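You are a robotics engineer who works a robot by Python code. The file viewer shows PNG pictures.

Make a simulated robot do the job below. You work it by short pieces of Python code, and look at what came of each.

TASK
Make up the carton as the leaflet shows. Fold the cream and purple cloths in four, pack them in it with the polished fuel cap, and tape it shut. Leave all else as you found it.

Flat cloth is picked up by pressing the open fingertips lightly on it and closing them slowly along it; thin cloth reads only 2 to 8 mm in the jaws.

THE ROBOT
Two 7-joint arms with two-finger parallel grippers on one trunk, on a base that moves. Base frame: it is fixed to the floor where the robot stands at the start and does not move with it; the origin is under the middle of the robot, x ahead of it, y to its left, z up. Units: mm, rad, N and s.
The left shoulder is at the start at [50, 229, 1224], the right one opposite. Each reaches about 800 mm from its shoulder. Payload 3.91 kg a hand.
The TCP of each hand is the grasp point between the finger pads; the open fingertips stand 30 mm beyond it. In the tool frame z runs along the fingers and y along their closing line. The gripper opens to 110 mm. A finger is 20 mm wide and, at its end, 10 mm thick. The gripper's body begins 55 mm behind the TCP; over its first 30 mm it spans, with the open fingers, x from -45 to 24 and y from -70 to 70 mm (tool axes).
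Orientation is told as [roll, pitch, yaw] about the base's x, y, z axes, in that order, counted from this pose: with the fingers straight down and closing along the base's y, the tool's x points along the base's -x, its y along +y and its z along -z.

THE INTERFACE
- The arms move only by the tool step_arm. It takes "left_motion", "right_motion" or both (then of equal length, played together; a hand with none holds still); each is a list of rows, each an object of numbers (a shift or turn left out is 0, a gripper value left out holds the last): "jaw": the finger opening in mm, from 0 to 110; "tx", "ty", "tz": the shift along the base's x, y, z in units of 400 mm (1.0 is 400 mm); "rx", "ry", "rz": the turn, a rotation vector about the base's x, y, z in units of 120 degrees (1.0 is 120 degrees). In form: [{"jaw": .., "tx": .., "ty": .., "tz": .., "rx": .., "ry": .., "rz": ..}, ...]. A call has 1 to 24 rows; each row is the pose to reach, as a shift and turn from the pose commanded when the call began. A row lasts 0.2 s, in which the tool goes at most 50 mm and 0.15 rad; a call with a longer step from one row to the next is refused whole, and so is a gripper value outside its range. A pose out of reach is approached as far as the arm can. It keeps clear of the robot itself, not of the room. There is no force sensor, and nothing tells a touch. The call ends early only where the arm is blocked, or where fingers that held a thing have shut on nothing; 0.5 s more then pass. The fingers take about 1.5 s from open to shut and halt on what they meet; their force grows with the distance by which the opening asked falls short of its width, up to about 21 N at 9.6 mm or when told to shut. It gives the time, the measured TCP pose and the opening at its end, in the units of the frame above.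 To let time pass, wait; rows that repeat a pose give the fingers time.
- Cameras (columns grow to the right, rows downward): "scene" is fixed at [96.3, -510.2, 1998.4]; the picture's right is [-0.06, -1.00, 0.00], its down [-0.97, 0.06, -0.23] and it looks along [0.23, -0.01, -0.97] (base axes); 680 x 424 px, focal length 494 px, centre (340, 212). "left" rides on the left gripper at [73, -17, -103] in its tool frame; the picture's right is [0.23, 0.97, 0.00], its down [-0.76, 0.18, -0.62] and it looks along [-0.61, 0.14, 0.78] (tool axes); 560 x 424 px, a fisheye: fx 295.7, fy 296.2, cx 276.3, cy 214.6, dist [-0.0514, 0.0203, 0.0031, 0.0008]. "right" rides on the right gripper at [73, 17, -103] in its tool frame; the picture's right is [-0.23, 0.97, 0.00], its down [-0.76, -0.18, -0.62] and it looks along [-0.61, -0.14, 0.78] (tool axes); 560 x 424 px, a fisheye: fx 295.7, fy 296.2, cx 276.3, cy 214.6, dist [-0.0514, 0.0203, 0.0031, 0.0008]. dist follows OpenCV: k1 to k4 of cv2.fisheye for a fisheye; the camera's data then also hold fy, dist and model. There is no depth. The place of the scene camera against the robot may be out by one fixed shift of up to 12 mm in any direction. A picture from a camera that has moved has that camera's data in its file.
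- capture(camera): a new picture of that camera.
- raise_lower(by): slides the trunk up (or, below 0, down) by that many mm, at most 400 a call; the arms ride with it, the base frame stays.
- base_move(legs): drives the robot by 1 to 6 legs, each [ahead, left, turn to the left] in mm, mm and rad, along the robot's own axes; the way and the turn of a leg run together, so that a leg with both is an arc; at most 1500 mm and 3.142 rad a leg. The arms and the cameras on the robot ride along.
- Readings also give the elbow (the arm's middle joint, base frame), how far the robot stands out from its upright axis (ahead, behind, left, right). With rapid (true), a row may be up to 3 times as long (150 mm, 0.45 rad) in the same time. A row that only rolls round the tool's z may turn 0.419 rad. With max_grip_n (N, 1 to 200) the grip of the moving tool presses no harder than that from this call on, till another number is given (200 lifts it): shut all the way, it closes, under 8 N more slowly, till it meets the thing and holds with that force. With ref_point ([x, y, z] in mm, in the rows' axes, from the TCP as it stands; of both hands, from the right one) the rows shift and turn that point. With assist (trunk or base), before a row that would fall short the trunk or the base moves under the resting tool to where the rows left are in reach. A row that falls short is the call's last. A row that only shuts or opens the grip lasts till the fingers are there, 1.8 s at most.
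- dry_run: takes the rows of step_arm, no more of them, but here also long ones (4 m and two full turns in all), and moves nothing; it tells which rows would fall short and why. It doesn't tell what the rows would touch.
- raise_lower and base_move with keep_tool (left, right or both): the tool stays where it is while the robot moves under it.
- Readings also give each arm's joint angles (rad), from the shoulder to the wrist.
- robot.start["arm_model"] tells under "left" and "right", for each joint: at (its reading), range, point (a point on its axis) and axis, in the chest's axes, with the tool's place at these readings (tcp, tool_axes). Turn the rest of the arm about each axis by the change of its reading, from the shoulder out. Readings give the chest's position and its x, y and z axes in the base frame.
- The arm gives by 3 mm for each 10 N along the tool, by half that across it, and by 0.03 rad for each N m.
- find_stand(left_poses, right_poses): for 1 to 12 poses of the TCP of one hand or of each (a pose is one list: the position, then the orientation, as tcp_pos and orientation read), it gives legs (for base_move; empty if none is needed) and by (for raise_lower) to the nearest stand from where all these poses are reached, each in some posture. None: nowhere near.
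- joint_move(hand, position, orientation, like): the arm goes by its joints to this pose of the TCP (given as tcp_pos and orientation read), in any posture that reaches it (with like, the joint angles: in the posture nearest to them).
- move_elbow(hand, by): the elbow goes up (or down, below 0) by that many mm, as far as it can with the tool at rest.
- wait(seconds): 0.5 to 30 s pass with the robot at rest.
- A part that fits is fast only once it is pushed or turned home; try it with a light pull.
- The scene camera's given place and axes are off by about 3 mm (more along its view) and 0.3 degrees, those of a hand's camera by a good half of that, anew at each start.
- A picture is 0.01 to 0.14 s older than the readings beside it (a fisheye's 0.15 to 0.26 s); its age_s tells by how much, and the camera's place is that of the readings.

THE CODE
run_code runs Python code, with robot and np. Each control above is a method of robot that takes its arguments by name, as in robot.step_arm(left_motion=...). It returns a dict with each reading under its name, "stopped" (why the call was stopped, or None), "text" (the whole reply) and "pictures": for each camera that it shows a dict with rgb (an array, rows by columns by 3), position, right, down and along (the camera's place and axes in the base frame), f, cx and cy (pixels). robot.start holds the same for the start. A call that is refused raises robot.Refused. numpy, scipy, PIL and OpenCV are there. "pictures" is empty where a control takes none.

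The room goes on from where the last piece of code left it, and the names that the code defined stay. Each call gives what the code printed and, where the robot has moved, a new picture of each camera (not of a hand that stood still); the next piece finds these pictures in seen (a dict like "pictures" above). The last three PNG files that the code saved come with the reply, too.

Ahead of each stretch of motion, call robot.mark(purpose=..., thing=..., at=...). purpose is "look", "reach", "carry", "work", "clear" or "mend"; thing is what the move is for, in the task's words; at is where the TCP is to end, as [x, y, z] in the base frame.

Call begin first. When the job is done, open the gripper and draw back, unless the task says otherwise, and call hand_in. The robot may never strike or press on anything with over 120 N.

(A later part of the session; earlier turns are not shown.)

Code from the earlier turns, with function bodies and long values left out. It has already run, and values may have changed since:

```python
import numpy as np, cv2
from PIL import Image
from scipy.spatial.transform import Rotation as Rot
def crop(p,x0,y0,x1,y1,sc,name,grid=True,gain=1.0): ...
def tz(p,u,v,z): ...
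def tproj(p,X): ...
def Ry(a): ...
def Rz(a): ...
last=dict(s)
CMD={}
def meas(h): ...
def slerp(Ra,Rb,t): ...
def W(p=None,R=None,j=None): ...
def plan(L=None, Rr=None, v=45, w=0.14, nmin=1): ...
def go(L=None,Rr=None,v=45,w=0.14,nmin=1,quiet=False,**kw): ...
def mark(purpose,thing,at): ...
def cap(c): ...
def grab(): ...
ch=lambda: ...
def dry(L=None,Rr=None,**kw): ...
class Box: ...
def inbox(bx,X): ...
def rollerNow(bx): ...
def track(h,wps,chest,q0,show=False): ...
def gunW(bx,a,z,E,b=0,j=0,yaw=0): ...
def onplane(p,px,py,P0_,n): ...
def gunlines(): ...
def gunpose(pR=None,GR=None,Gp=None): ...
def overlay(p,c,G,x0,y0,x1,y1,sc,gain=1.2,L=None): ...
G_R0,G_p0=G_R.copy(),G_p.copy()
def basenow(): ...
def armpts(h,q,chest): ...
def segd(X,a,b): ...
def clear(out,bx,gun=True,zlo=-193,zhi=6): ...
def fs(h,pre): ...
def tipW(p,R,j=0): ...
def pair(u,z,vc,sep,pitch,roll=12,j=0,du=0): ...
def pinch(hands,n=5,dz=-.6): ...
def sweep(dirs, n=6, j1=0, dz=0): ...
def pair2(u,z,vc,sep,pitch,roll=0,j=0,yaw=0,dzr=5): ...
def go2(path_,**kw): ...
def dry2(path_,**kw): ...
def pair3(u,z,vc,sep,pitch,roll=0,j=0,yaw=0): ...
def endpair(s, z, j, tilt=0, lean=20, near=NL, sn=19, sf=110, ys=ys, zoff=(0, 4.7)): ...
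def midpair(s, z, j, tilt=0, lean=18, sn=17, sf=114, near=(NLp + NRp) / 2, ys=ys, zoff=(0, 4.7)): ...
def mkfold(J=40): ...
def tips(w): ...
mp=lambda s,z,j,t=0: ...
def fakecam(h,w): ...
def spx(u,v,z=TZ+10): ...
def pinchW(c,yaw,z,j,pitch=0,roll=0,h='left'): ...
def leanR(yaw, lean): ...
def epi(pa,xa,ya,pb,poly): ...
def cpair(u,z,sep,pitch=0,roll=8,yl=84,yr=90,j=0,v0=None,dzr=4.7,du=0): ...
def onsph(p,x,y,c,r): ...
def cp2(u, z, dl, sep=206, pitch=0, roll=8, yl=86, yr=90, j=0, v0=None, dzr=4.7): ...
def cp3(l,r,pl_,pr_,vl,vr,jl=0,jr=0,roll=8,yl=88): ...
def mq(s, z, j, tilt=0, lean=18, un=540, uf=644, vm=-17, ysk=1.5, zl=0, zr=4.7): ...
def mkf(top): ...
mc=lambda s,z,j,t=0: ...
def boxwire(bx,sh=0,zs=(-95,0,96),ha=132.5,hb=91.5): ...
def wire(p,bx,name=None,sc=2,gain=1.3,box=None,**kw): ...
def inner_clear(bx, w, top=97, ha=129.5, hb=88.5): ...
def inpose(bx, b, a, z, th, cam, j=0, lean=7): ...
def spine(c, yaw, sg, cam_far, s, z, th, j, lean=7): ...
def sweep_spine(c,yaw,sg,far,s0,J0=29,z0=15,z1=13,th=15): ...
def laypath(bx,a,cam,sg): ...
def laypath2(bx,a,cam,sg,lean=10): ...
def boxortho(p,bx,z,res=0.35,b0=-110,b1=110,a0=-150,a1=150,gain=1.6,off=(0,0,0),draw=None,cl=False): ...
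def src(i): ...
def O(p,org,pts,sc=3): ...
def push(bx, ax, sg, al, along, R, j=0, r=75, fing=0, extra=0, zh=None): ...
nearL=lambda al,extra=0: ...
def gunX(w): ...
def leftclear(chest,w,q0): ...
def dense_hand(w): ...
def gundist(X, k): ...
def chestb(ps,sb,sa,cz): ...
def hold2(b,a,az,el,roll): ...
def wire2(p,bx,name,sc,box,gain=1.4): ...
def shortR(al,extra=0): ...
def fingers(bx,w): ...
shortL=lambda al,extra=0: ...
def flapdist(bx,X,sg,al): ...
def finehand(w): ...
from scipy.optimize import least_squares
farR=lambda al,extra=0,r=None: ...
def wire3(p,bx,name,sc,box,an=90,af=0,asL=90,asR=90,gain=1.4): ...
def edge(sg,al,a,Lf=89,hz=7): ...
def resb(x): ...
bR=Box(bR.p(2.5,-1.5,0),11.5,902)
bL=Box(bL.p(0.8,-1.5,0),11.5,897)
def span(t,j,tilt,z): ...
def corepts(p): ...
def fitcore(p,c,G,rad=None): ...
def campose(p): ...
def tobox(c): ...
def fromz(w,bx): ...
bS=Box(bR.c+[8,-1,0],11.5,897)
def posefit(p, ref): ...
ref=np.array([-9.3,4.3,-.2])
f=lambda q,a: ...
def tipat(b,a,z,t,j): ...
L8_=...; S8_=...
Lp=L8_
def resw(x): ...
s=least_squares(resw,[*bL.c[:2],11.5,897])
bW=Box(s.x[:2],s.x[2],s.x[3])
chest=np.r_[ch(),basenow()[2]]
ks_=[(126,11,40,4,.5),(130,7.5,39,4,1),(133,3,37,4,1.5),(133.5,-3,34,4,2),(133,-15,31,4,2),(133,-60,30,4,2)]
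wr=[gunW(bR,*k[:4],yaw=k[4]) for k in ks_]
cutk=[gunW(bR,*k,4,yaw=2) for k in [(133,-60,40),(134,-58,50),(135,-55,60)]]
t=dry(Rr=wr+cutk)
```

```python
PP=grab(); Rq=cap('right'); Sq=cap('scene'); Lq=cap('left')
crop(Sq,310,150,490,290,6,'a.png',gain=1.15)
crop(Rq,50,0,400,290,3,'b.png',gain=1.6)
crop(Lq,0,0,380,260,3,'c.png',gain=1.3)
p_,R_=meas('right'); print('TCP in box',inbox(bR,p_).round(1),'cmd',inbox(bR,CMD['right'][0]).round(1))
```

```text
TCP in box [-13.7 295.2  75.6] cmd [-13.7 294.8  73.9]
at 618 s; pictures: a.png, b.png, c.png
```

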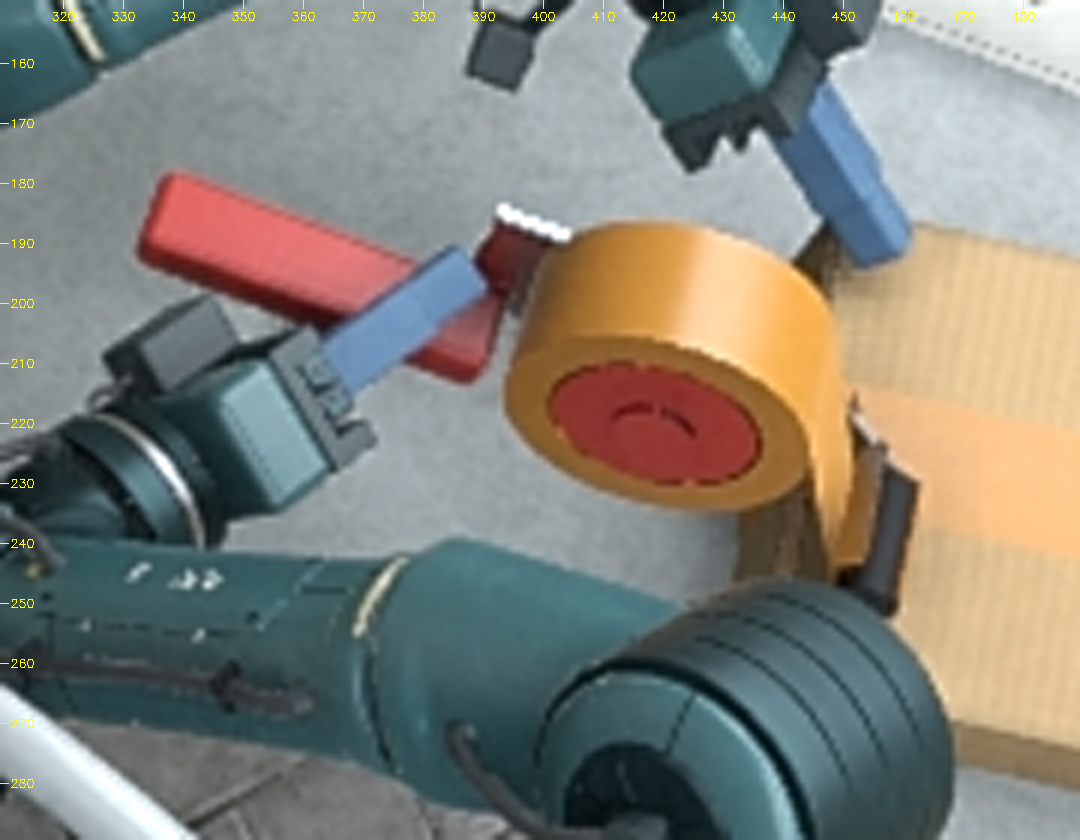

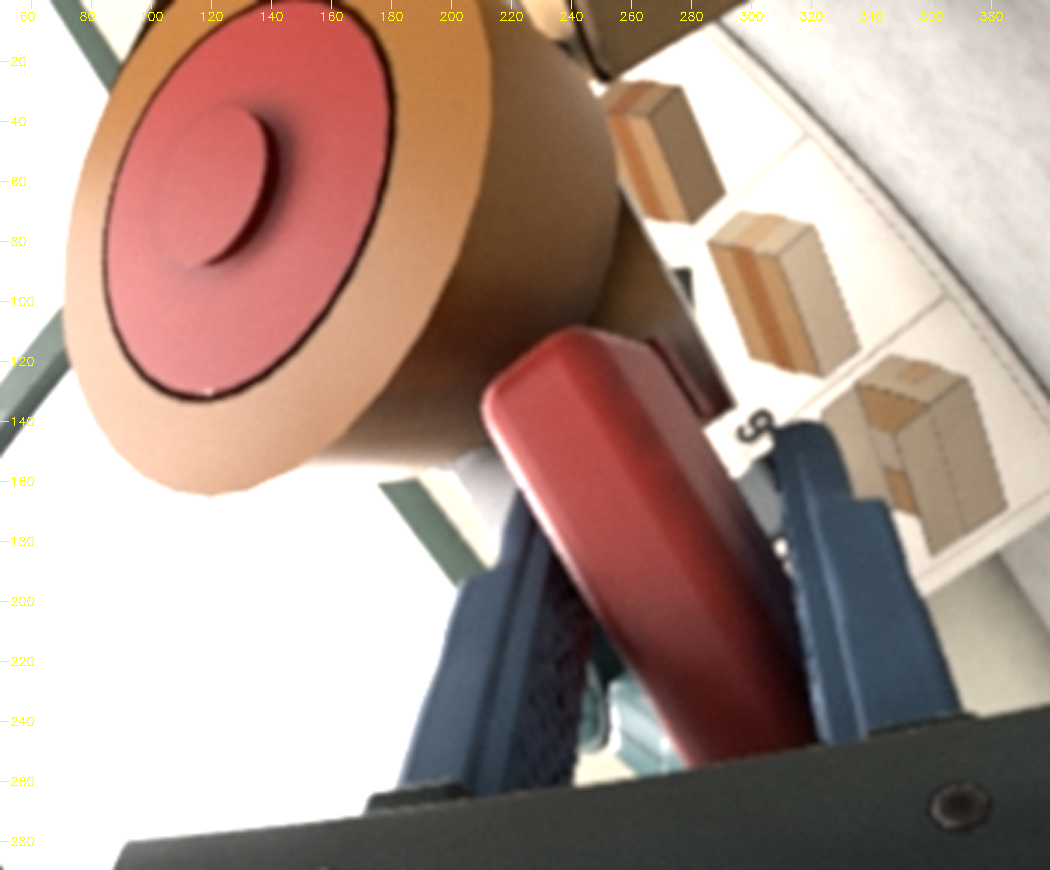

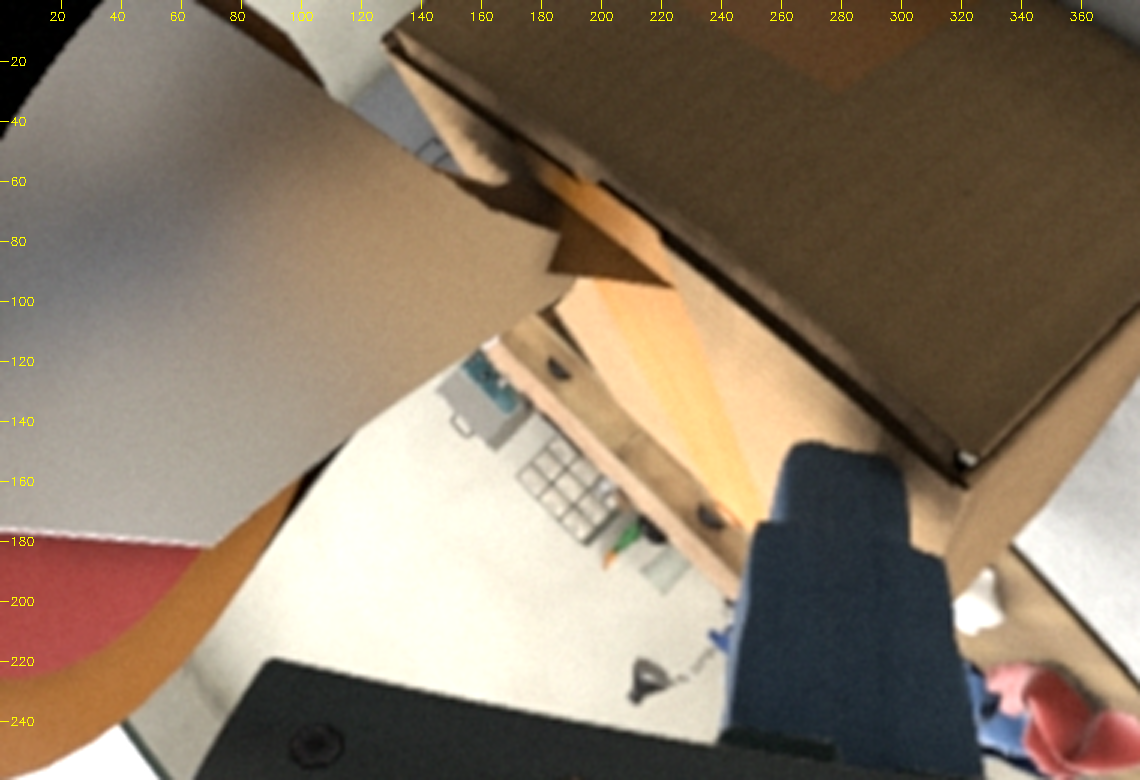

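```python
def corepts2(p,near):
    im=p['rgb'].astype(float); r,g,b=im[...,0],im[...,1],im[...,2]
    m=((r>1.45*g)&(r>1.4*b)&(b>0.8*g)&(r>55)).astype(np.uint8); m=cv2.morphologyEx(m,cv2.MORPH_CLOSE,np.ones((3,3),np.uint8))
    n,lab,stt,cen=cv2.connectedComponentsWithStats(m)
    k=min([i for i in range(1,n) if stt[i,4]>150],key=lambda i:np.hypot(cen[i][0]-near[0],cen[i][1]-near[1]))
    c=cv2.convexHull(max(cv2.findContours((lab==k).astype(np.uint8),cv2.RETR_EXTERNAL,cv2.CHAIN_APPROX_NONE)[0],key=len))[:,0].astype(float)
    return c[c[:,1]>1.5]
Pr=corepts2(Rq,(133,65)); Ps=corepts2(Sq,(418,219)); print(len(Pr),len(Ps))
pr_=meas('right'); c0,G0=gunpose(pr_,G_R0,G_p0); o0=np.array([109,59,-24])+ref; so=np.array([4,1,-4.])
def pose6(x):
    G=G0@Rot.from_rotvec(np.radians(x[:3])).as_matrix(); return pr_[0]-G@(G_p0+x[3:6]),G
def res6(x):
    c,G=pose6(x); o=c+G@o0
    A=np.linalg.norm(np.array([onplane(Rq,*q,o,G[:,2]) for q in Pr])-o,axis=1)-38
    B_=np.linalg.norm(np.array([onplane(Sq,*q,o+so,G[:,2]) for q in Ps])-o-so,axis=1)-37
    e=(tproj(Sq,c+so+G@[293,45.7,0])-(335.5,185.5))*2
    return np.r_[A,B_*.5,e,x[4]*.3]
s=least_squares(res6,[15,-5,-20,5,0,0],loss='soft_l1'); c,G=pose6(s.x); print(s.x.round(1),np.abs(res6(s.x)).mean().round(2))
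h=bR.R.T@G; print('roller',inbox(bR,c).round(1),'axes',h.T.round(2))
Image.fromarray(overlay(Sq,c+so,G,310,150,490,290,6)).save('a.png')
Image.fromarray(overlay(Rq,c,G,50,0,400,290,3,gain=1.6)).save('b.png')
```

```text
38 20
[ 13.6 -10.  -20.2   2.5   3.3   3.9] 1.07
roller [-33.8  97.8  14.1] axes [[ 0.09  0.99  0.11]
 [ 0.27 -0.13  0.96]
 [ 0.96 -0.05 -0.27]]
at 618 s; pictures: a.png, b.png
```

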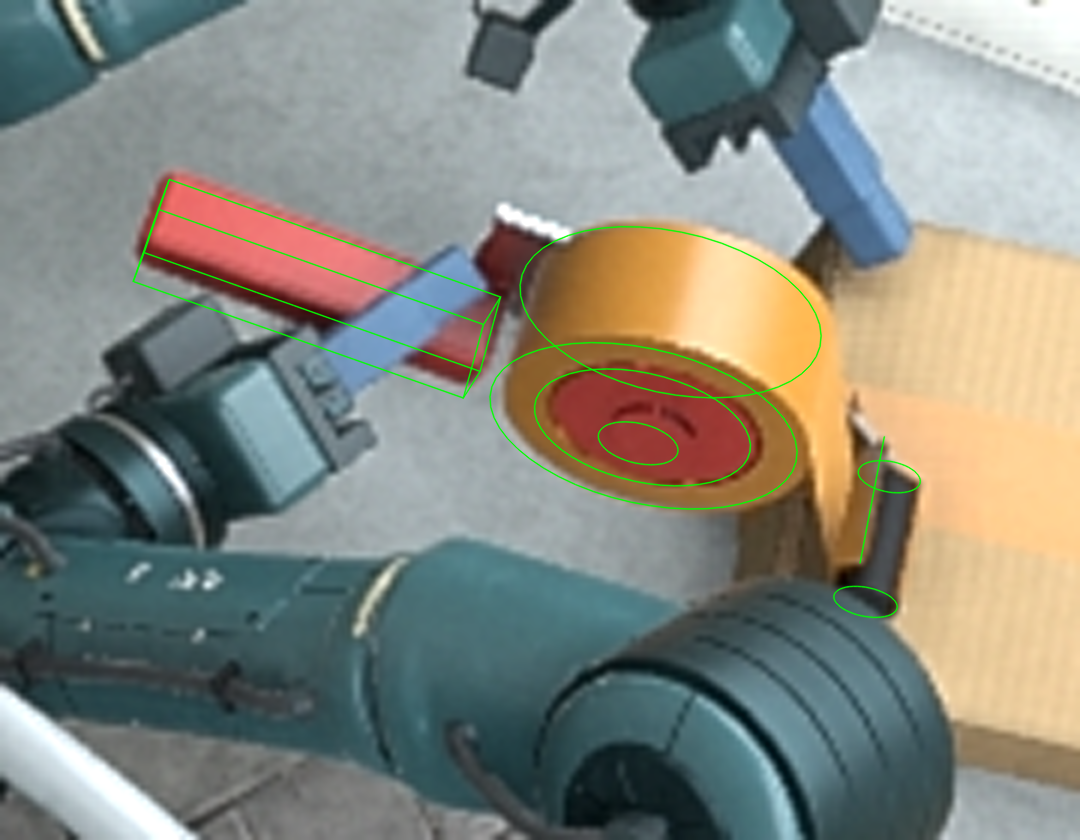

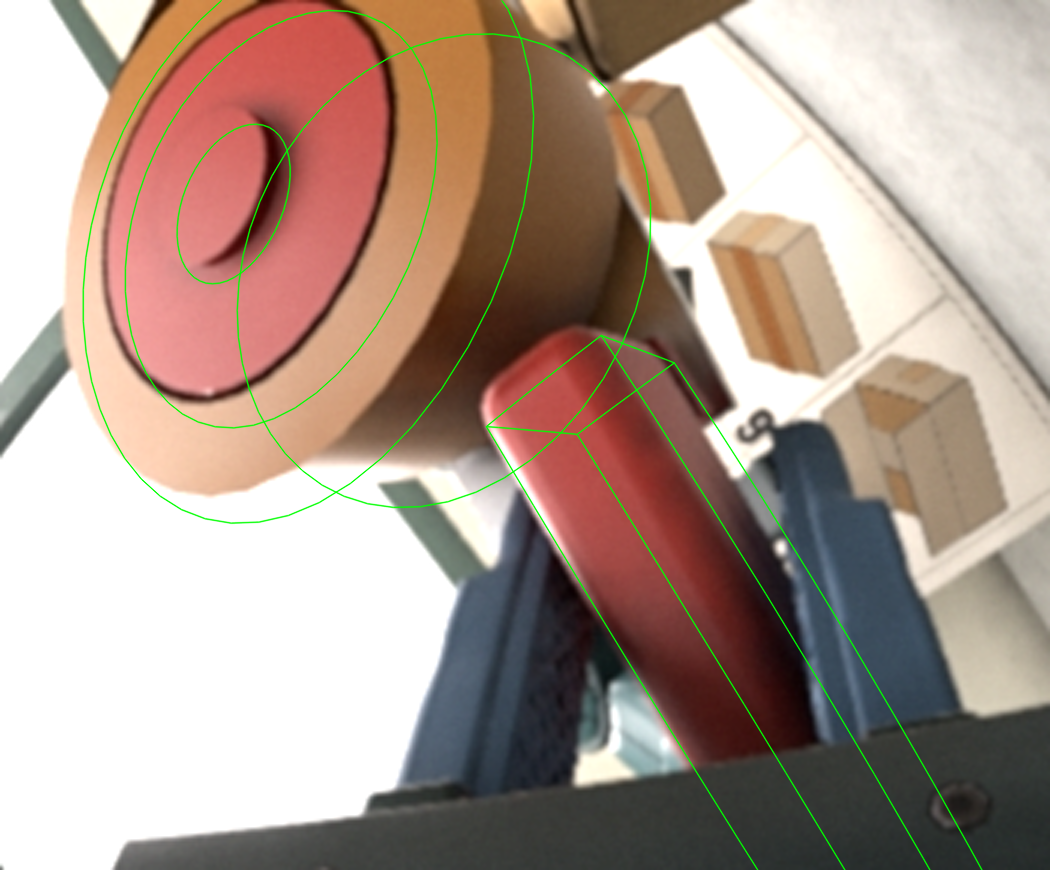

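```python
p_,R_=pr_; D=R_.T@(G@G0.T)@R_; eu=Rot.from_matrix(D).as_euler('ZYX',degrees=True); print('pry, swing, rest',eu.round(1))
wr=[W(p_+[0,0,4],R_@Rz(eu[0]*.45),0),W(p_+[0,0,16],R_@Rz(eu[0]*.85),0)]
chest=np.r_[ch(),basenow()[2]]; print(track('right',wr,chest,np.array(last['right_joint angles']),True))
XL=finehand(CMD['left']+(0,)); P=armpts('left',np.array(last['left_joint angles']),chest)
for w in wr:
    X=finehand((w[0],w[1],24)); print('hand: low',X[:,2].min().round(),'left hand',round(np.linalg.norm(X[:,None]-XL[None],axis=-1).min()),'left arm',round(min(segd(X,P[3],P[5]).min(),segd(X,P[1],P[3]).min())))
t=dry(Rr=wr)
if 'every row' in t:
    mark('mend','tape gun',wr[-1][0])
    go(Rr=wr,v=8,w=0.07)
    Rq=cap('right'); Sq=cap('scene'); Lq=cap('left')
    crop(Sq,310,150,490,290,6,'a.png',gain=1.15); crop(Lq,0,0,380,260,3,'c.png',gain=1.3)
```

```text
pry, swing, rest [-23.9  10.5   1.7]
    [ 2.4  -0.22 -1.96  2.07  1.31 -1.74  1.11] 0.18 0.0 elb [ 443. -504. 1244.]
    [ 2.42 -0.2  -1.94  2.07  1.33 -1.73  0.92] 0.2 0.4 elb [ 438. -509. 1250.]
(0.18, 0.4)
hand: low 930.0 left hand 76 left arm 100
hand: low 945.0 left hand 77 left arm 106
every row is in reach
left p [ 723.  -494.4  928.4] err [-0.4  1.   2.7] rerr [-0.  -0.1 -0.5] z [-0.35 -0.79 -0.5 ] x [-0.43  0.61 -0.66] w 0.0 q [ 1.26  0.06 -0.92  0.97  1.88 -1.39 -0.41] elb [ 580. -143.  947.]
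right p [ 585.7 -359.1  992.8] err [-0.3  0.6 -0.8] rerr [ 0.9  0.  -0.3] z [ 0.85 -0.41 -0.33] x [-0.44 -0.9  -0.02] w 21.8 q [ 2.42 -0.2  -1.93  2.07  1.33 -1.73  0.93] elb [ 439. -509. 1250.]
base [ 206. -330.] -0.121 chest [ 205. -332. 1030.] out [640.0, 300.0, 310.0, 300.0] t 619.5 stopped None
at 619 s; pictures: scene, right, a.png, c.png
```

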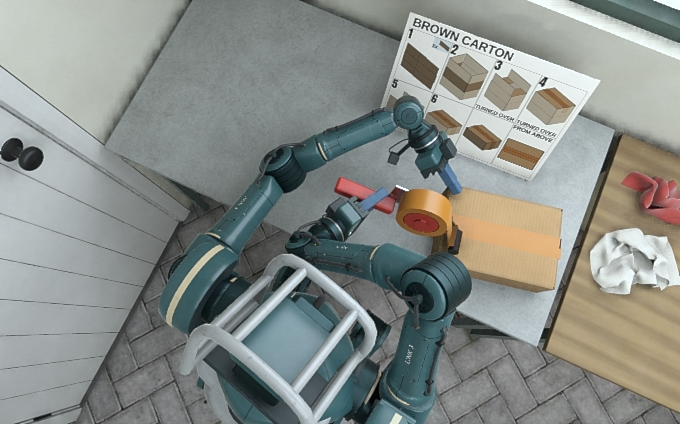

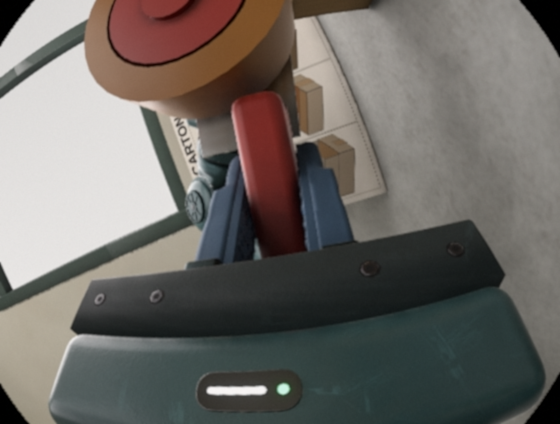

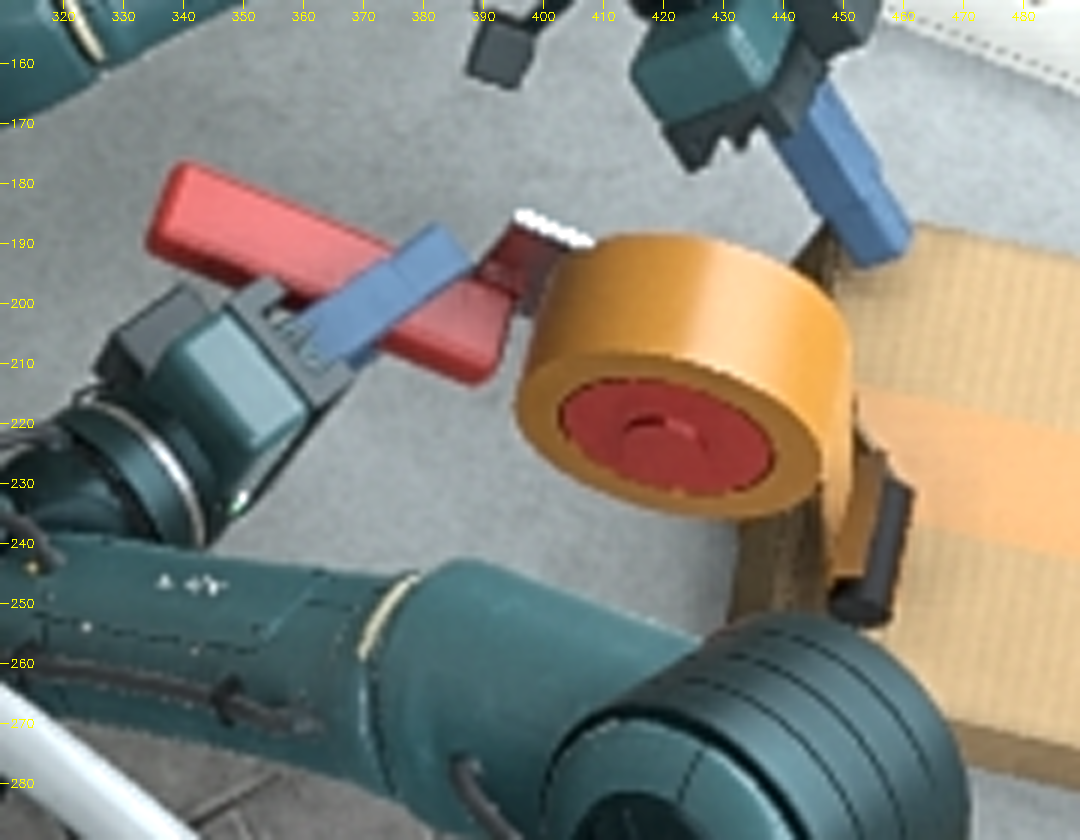

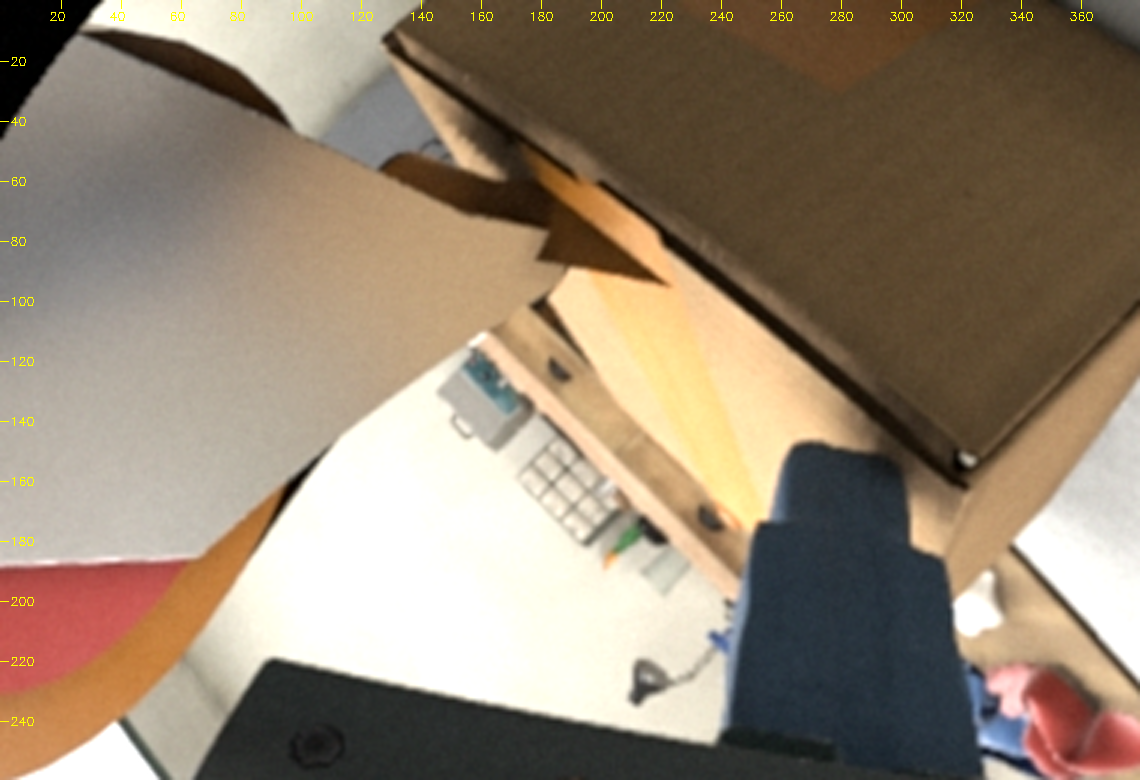

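```python
PQ=grab()
Pr=corepts2(Rq,(175,20)); Ps=corepts2(Sq,(420,222)); pr_=meas('right')
def grip(x):
    GR=G_R0@Ry(x[0]); return GR,G_p0+[x[1],0,x[2]]
def resg(x):
    c,G=gunpose(pr_,*grip(x)); o=c+G@o0; so_=x[3:6]
    A=np.linalg.norm(np.array([onplane(Rq,*q,o,G[:,2]) for q in Pr])-o,axis=1)-38
    B_=np.linalg.norm(np.array([onplane(Sq,*q,o+so_,G[:,2]) for q in Ps])-o-so_,axis=1)-37
    e=(tproj(Sq,c+so_+G@[293,45.7,0])-(337,183.5))*2
    r_=(tproj(Sq,c+so_+G@[0,0,-27])-(452.3,250))*2
    return np.r_[A,B_*.5,e,r_,(so_-[4,1,-4])*.3]
s=least_squares(resg,[-10,6,0,4,1,-4],loss='soft_l1'); print(s.x.round(1),np.abs(resg(s.x)).mean().round(2))
G_R,G_p=grip(s.x); so=s.x[3:6]; c,G=gunpose(); print(rollerNow(bR),(bR.R.T@G).T.round(2),'in scene frame',inbox(bS,c+so).round(1))
Image.fromarray(overlay(Sq,c+so,G,310,150,490,290,6)).save('a.png')
Image.fromarray(overlay(Rq,c,G,50,0,400,290,3,gain=1.6)).save('b.png')
chest=np.r_[ch(),basenow()[2]]
for E1,E2 in ((40,34),(45,38)):
    ks_=[(120,24,E1-12),(130,20,E1),(146,10,E1),(142,-10,E2),(140,-58,E2),(140,-56,50),(140,-52,62),(178,-40,54)]
    print(track('right',[gunW(bR,*k,3,yaw=2) for k in ks_],chest,np.array(last['right_joint angles']),True))
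```

```text
[ -9.2   6.6   7.1   5.7   5.1 -11.7] 1.02
(array([-36.2, 100.3,  14.6]), 11.7, 5.1) [[ 0.09  0.98  0.2 ]
 [ 0.24 -0.22  0.95]
 [ 0.97 -0.04 -0.26]] in scene frame [-37.3 106.7   7.9]
    [ 2.52 -0.03 -1.88  2.15  1.22 -1.67  1.14] 0.34 0.1 elb [ 415. -558. 1277.]
    [ 2.48  0.16 -1.79  2.17  1.23 -1.61  1.13] 0.35 0.1 elb [ 414. -619. 1272.]
    [ 2.48  0.1  -1.8   2.15  1.25 -1.62  1.17] 0.37 0.5 elb [ 418. -599. 1272.]
    [ 2.47 -0.04 -1.87  2.15  1.21 -1.65  1.24] 0.36 0.0 elb [ 426. -557. 1268.]
    [ 2.38 -0.11 -1.95  2.18  1.13 -1.68  1.37] 0.29 0.1 elb [ 449. -538. 1245.]
    [ 2.35  0.24 -1.85  2.28  1.1  -1.57  1.33] 0.23 0.2 elb [ 439. -647. 1241.]
    [ 2.26  0.52 -1.74  2.32  1.09 -1.49  1.24] 0.2 0.2 elb [ 426. -727. 1205.]
    [ 2.37  0.21 -1.76  2.21  1.18 -1.56  1.32] 0.3 0.3 elb [ 437. -637. 1247.]
(0.2, 0.5)
    [ 2.51  0.07 -1.85  2.17  1.22 -1.64  1.13] 0.35 0.2 elb [ 414. -589. 1277.]
    [ 2.46  0.26 -1.75  2.18  1.23 -1.59  1.11] 0.33 0.1 elb [ 413. -649. 1264.]
    [ 2.46  0.2  -1.76  2.17  1.24 -1.6   1.16] 0.35 0.5 elb [ 417. -629. 1266.]
    [ 2.47  0.04 -1.85  2.17  1.21 -1.62  1.24] 0.34 0.1 elb [ 425. -582. 1268.]
    [ 2.39 -0.03 -1.93  2.21  1.13 -1.64  1.37] 0.3 0.0 elb [ 445. -562. 1250.]
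    [ 2.35  0.24 -1.85  2.28  1.1  -1.57  1.33] 0.23 0.1 elb [ 439. -646. 1241.]
    [ 2.26  0.52 -1.74  2.32  1.09 -1.49  1.24] 0.2 0.2 elb [ 425. -727. 1205.]
    [ 2.37  0.21 -1.76  2.21  1.18 -1.56  1.32] 0.3 0.3 elb [ 437. -637. 1247.]
(0.2, 0.5)
at 619 s; pictures: a.png, b.png
```

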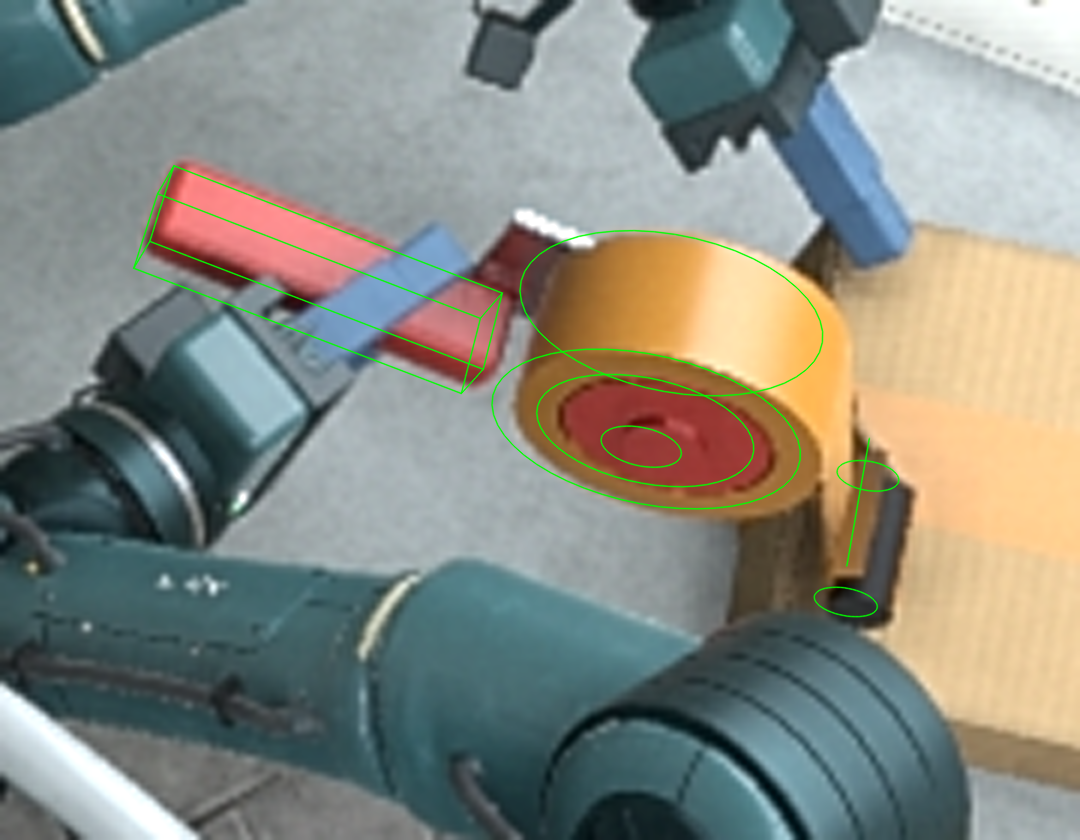

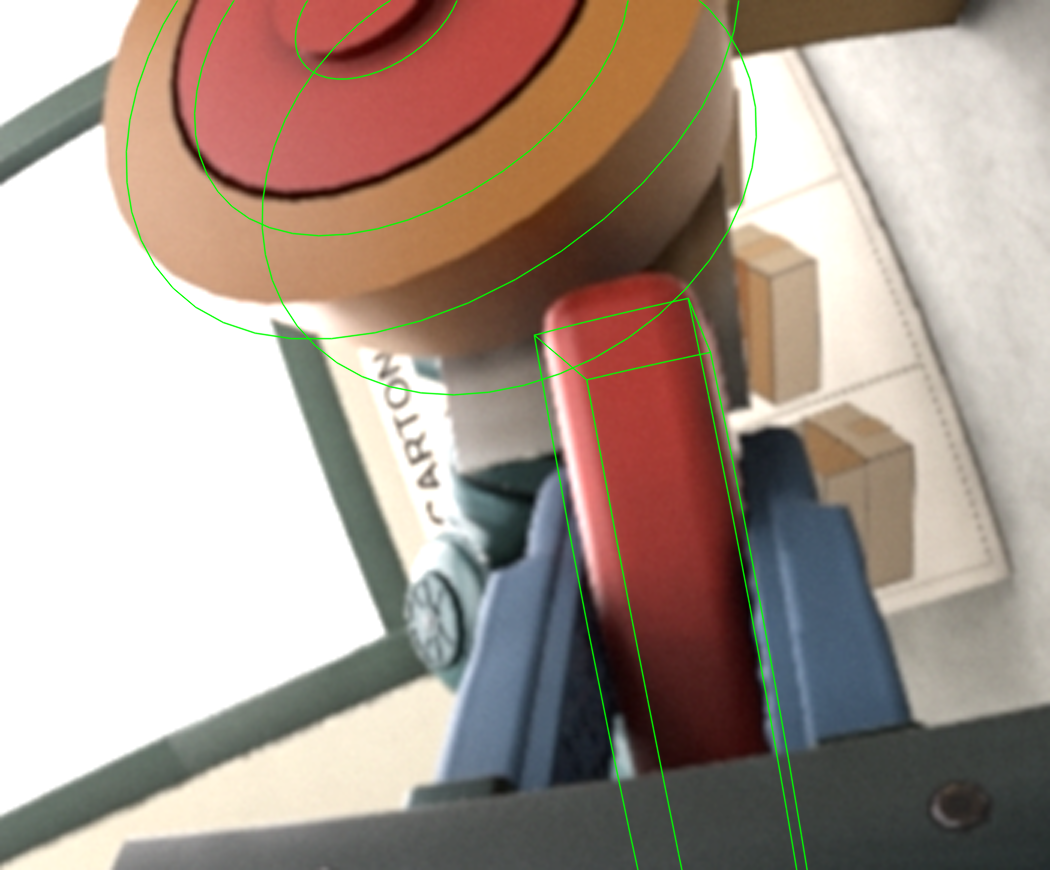

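```python
p_,R_=CMD['right']; wt=gunW(bR,126,19,38,3,yaw=1)
c,G=gunpose((p_,R_)); ct,Gt=gunpose(wt[:2]); wr=[]
for t in (.25,.5,.75,1):
    Gi=slerp(G,Gt,t); ci=c*(1-t)+ct*t+[0,0,4*np.sin(np.pi*t)]; wr.append(W(ci+Gi@G_p,Gi@G_R,0))
clear(plan([W()]*4,wr,v=25,w=0.1),bR,zlo=-100)
t=dry(Rr=wr)
if 'every row' in t:
    mark('mend','tape on the carton top',wr[-1][0])
    go(Rr=wr,v=25,w=0.1); print(rollerNow(bR))
    Sq=cap('scene'); Lq=cap('left')
    crop(Sq,390,170,490,270,10,'a.png',gain=1.15); crop(Lq,130,20,260,150,8,'c.png',gain=1.6)
```

```text
R-box [0, 0, 0, 2, 2, 2, 2, 2]
Rzmin [905, 907, 908, 910, 910, 910, 910, 910]
L-box [0, 0, 0, 0, 0, 0, 0, 0]
L-R [52, 52, 49, 44, 41, 38, 37, 33]
R-Larm [92, 100, 110, 122, 131, 134, 135, 136]
every row is in reach
left p [ 723.  -494.4  928.4] err [-0.4  1.   2.7] rerr [-0.  -0.1 -0.5] z [-0.35 -0.79 -0.5 ] x [-0.43  0.61 -0.66] w 0.0 q [ 1.26  0.06 -0.92  0.97  1.88 -1.39 -0.41] elb [ 580. -143.  947.]
right p [ 600.1 -383.6 1076.2] err [-0.4  0.4 -0.3] rerr [ 0.1 -0.1  0.1] z [ 0.91 -0.25 -0.34] x [-0.4  -0.76 -0.51] w 21.8 q [ 2.49  0.12 -1.82  2.15  1.23 -1.63  1.14] elb [ 416. -607. 1273.]
base [ 206. -330.] -0.121 chest [ 205. -332. 1029.] out [640.0, 300.0, 310.0, 310.0] t 621.6 stopped None
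(array([  3.4, 126.7,  18.5]), 38.1, -1.0)
at 622 s; pictures: scene, right, a.png, c.png
```

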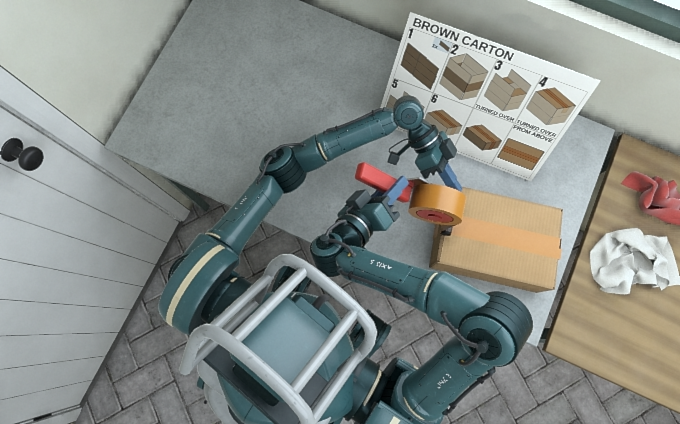

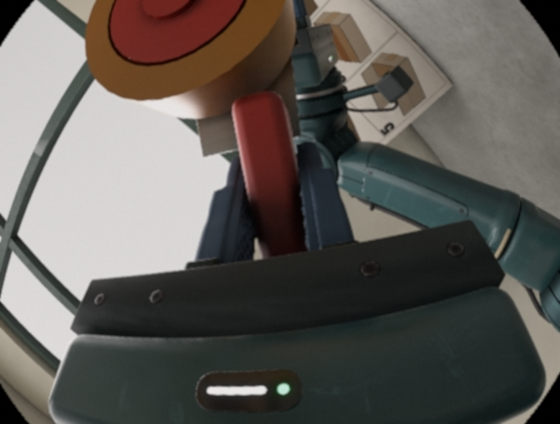

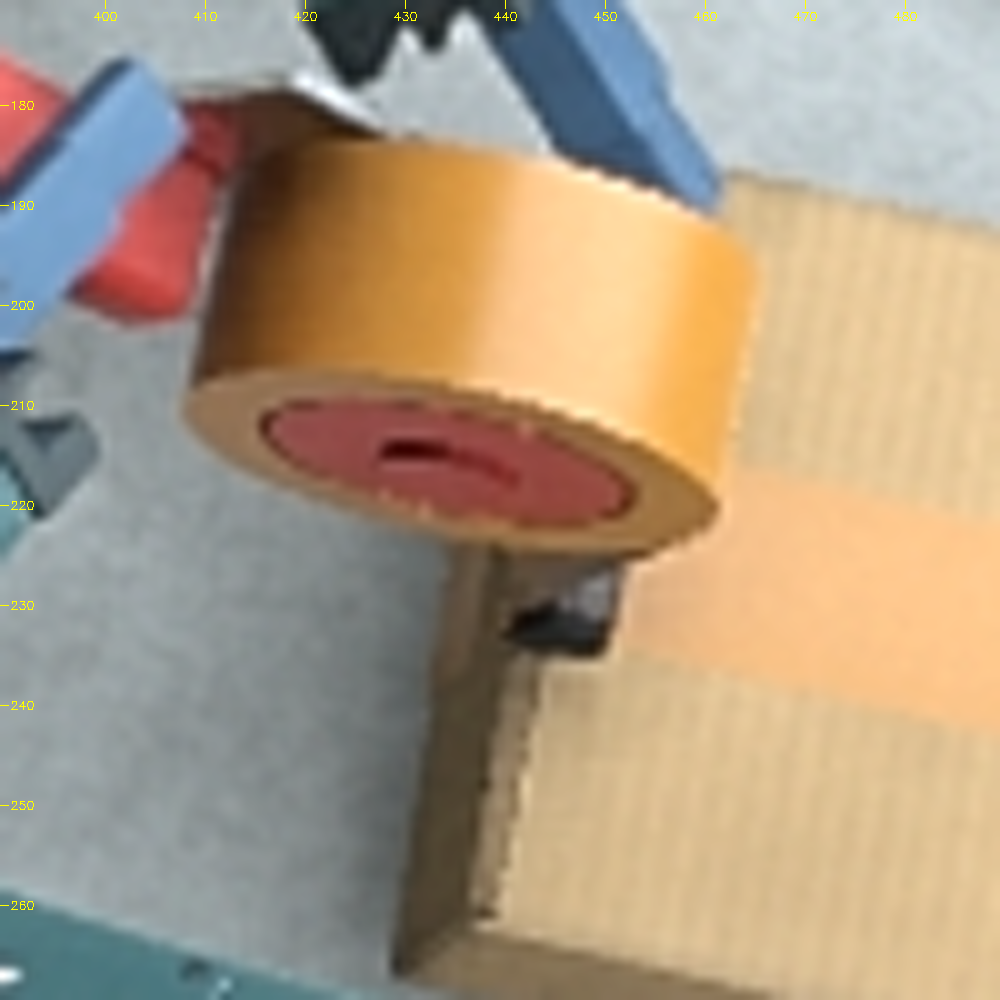

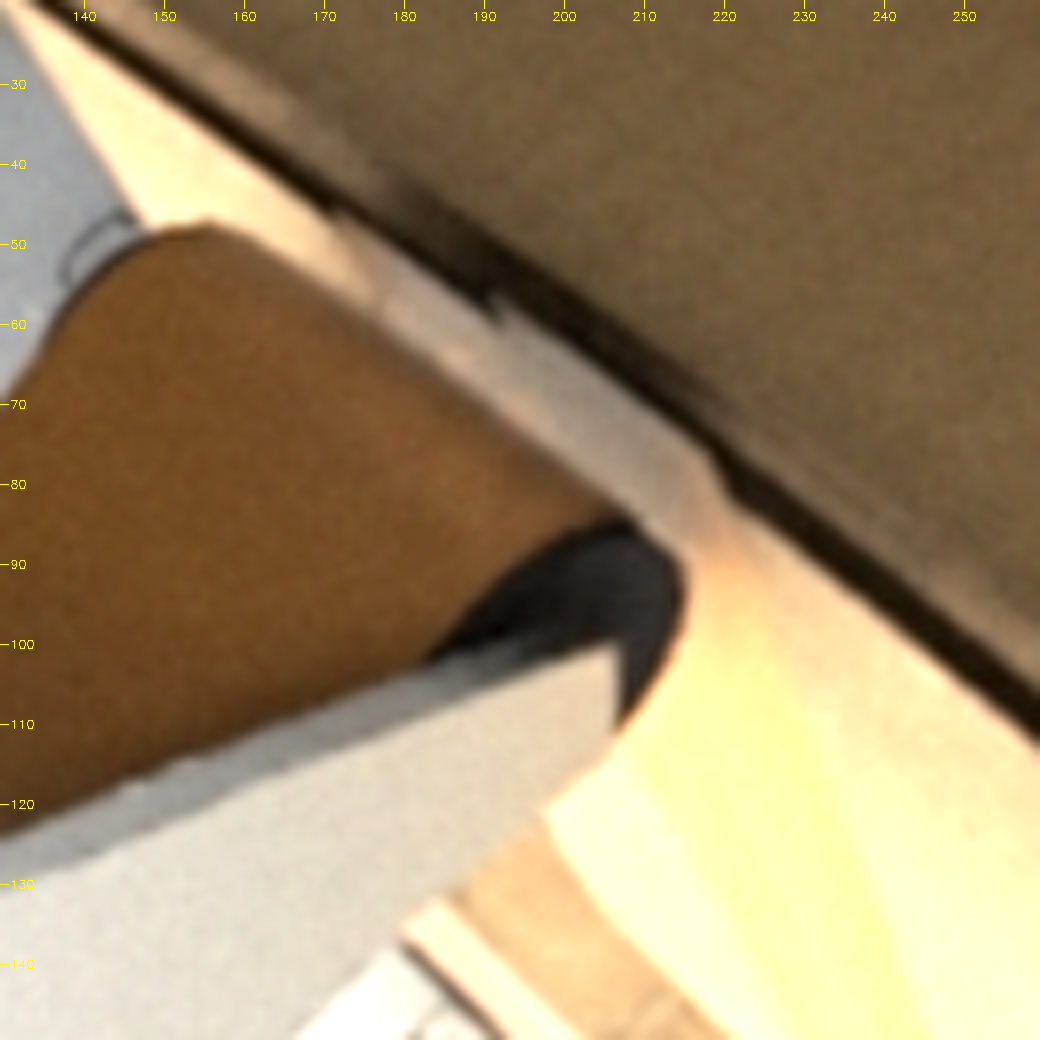

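```python
PR_=grab()
for b_ in (19,22,25): print('roller far end',b_,inbox(bW,onplane(Lq,199.5,100.3,bW.p(b_,0,0),bW.R[:,0])).round(1))
print('scene near end',inbox(bS,tz(Sq,444.8,232.3,897+22)).round(1))
ks_=[(139,16,37,5,1.5),(148,7,35,6,2),(147.5,-9,32,6,2),(142,-13,30,6,2),(138,-14,30,6,2)]
wr=[gunW(bR,*k[:4],yaw=k[4]) for k in ks_]
t=dry(Rr=wr+[gunW(bR,138,-62,30,6,yaw=2)])
if 'every row' in t:
    mark('work','tape on the carton top',wr[-1][0])
    go(Rr=wr,v=[14,14,12,7,4],w=0.08); print(rollerNow(bR))
    Sq=cap('scene'); Lq=cap('left'); crop(Lq,110,0,310,150,5,'c.png',gain=1.8)
```

```text
roller far end 19 [ 19.  124.1  20.9]
roller far end 22 [ 22.  128.3  21.7]
roller far end 25 [ 25.  132.6  22.5]
scene near end [-29.1 128.2  22. ]
every row is in reach
left p [ 723.1 -494.8  928.2] err [-0.3  0.6  2.5] rerr [-0.1 -0.1 -0.6] z [-0.35 -0.79 -0.5 ] x [-0.43  0.61 -0.67] w 0.0 q [ 1.26  0.06 -0.92  0.96  1.88 -1.39 -0.41] elb [ 580. -143.  947.]
right p [ 592.7 -350.1 1021.6] err [-1.2  2.6 -0.6] rerr [1.2 0.3 0.4] z [ 0.92 -0.26 -0.29] x [-0.37 -0.82 -0.43] w 22.1 q [ 2.44 -0.1  -1.89  2.13  1.18 -1.68  1.25] elb [ 436. -539. 1259.]
base [ 206. -330.] -0.121 chest [ 205. -331. 1030.] out [640.0, 300.0, 300.0, 300.0] t 624.3 stopped None
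(array([  6.2, 143.7, -18. ]), 31.2, -2.0)
at 624 s; pictures: scene, right, c.png
```

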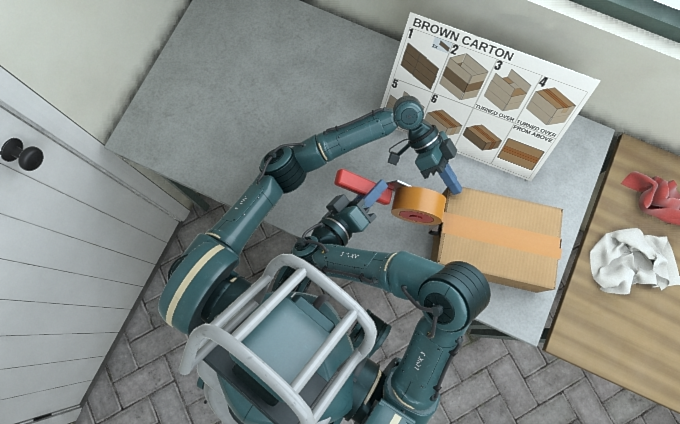

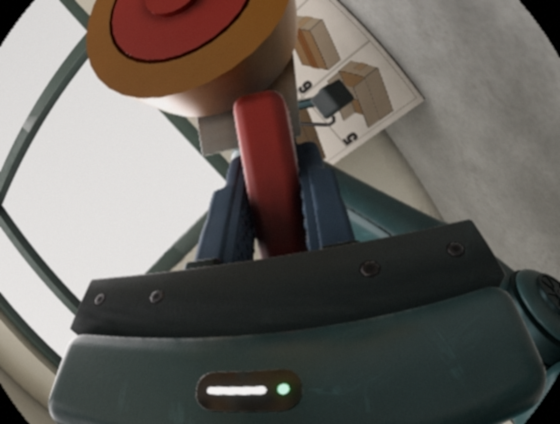

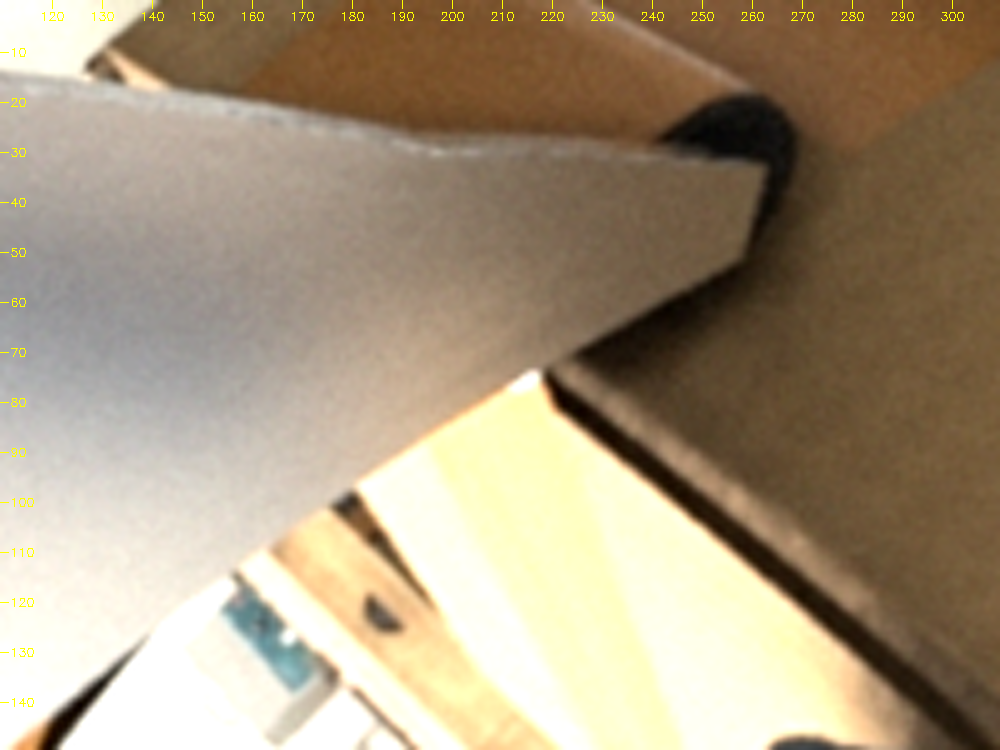

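```python
PS_=grab()
print('roller far end',inbox(bW,onplane(Lq,254,33,bW.p(0,142,0),bW.R[:,1])).round(1))
wr=[gunW(bR,139,-24,29,6,yaw=2),gunW(bR,139,-57,29,6,yaw=2)]
mark('work','tape on the carton top',wr[-1][0])
go(Rr=wr,v=11,w=0.08); print(rollerNow(bR))
Sq=cap('scene'); Lq=cap('left'); crop(Lq,100,0,380,170,4,'c.png',gain=1.8); crop(Sq,390,170,490,280,9,'a.png',gain=1.15)
```

```text
roller far end [ 20.5 142.  -23. ]
left p [ 722.9 -495.3  927.9] err [-0.5  0.1  2.2] rerr [-0.1 -0.1 -0.6] z [-0.35 -0.79 -0.5 ] x [-0.43  0.61 -0.67] w 0.0 q [ 1.26  0.06 -0.92  0.96  1.88 -1.39 -0.42] elb [ 581. -144.  947.]
right p [ 591.8 -347.6  975.5] err [-1.3  1.8 -0.8] rerr [ 0.6 -0.   0.2] z [ 0.92 -0.27 -0.27] x [-0.37 -0.83 -0.41] w 22.4 q [ 2.35 -0.21 -1.98  2.13  1.13 -1.72  1.36] elb [ 453. -510. 1235.]
base [ 206. -330.] -0.121 chest [ 205. -331. 1030.] out [640.0, 300.0, 300.0, 300.0] t 625.8 stopped None
(array([  6. , 142.4, -59.5]), 29.6, -2.0)
at 626 s; pictures: scene, right, c.png, a.png
```

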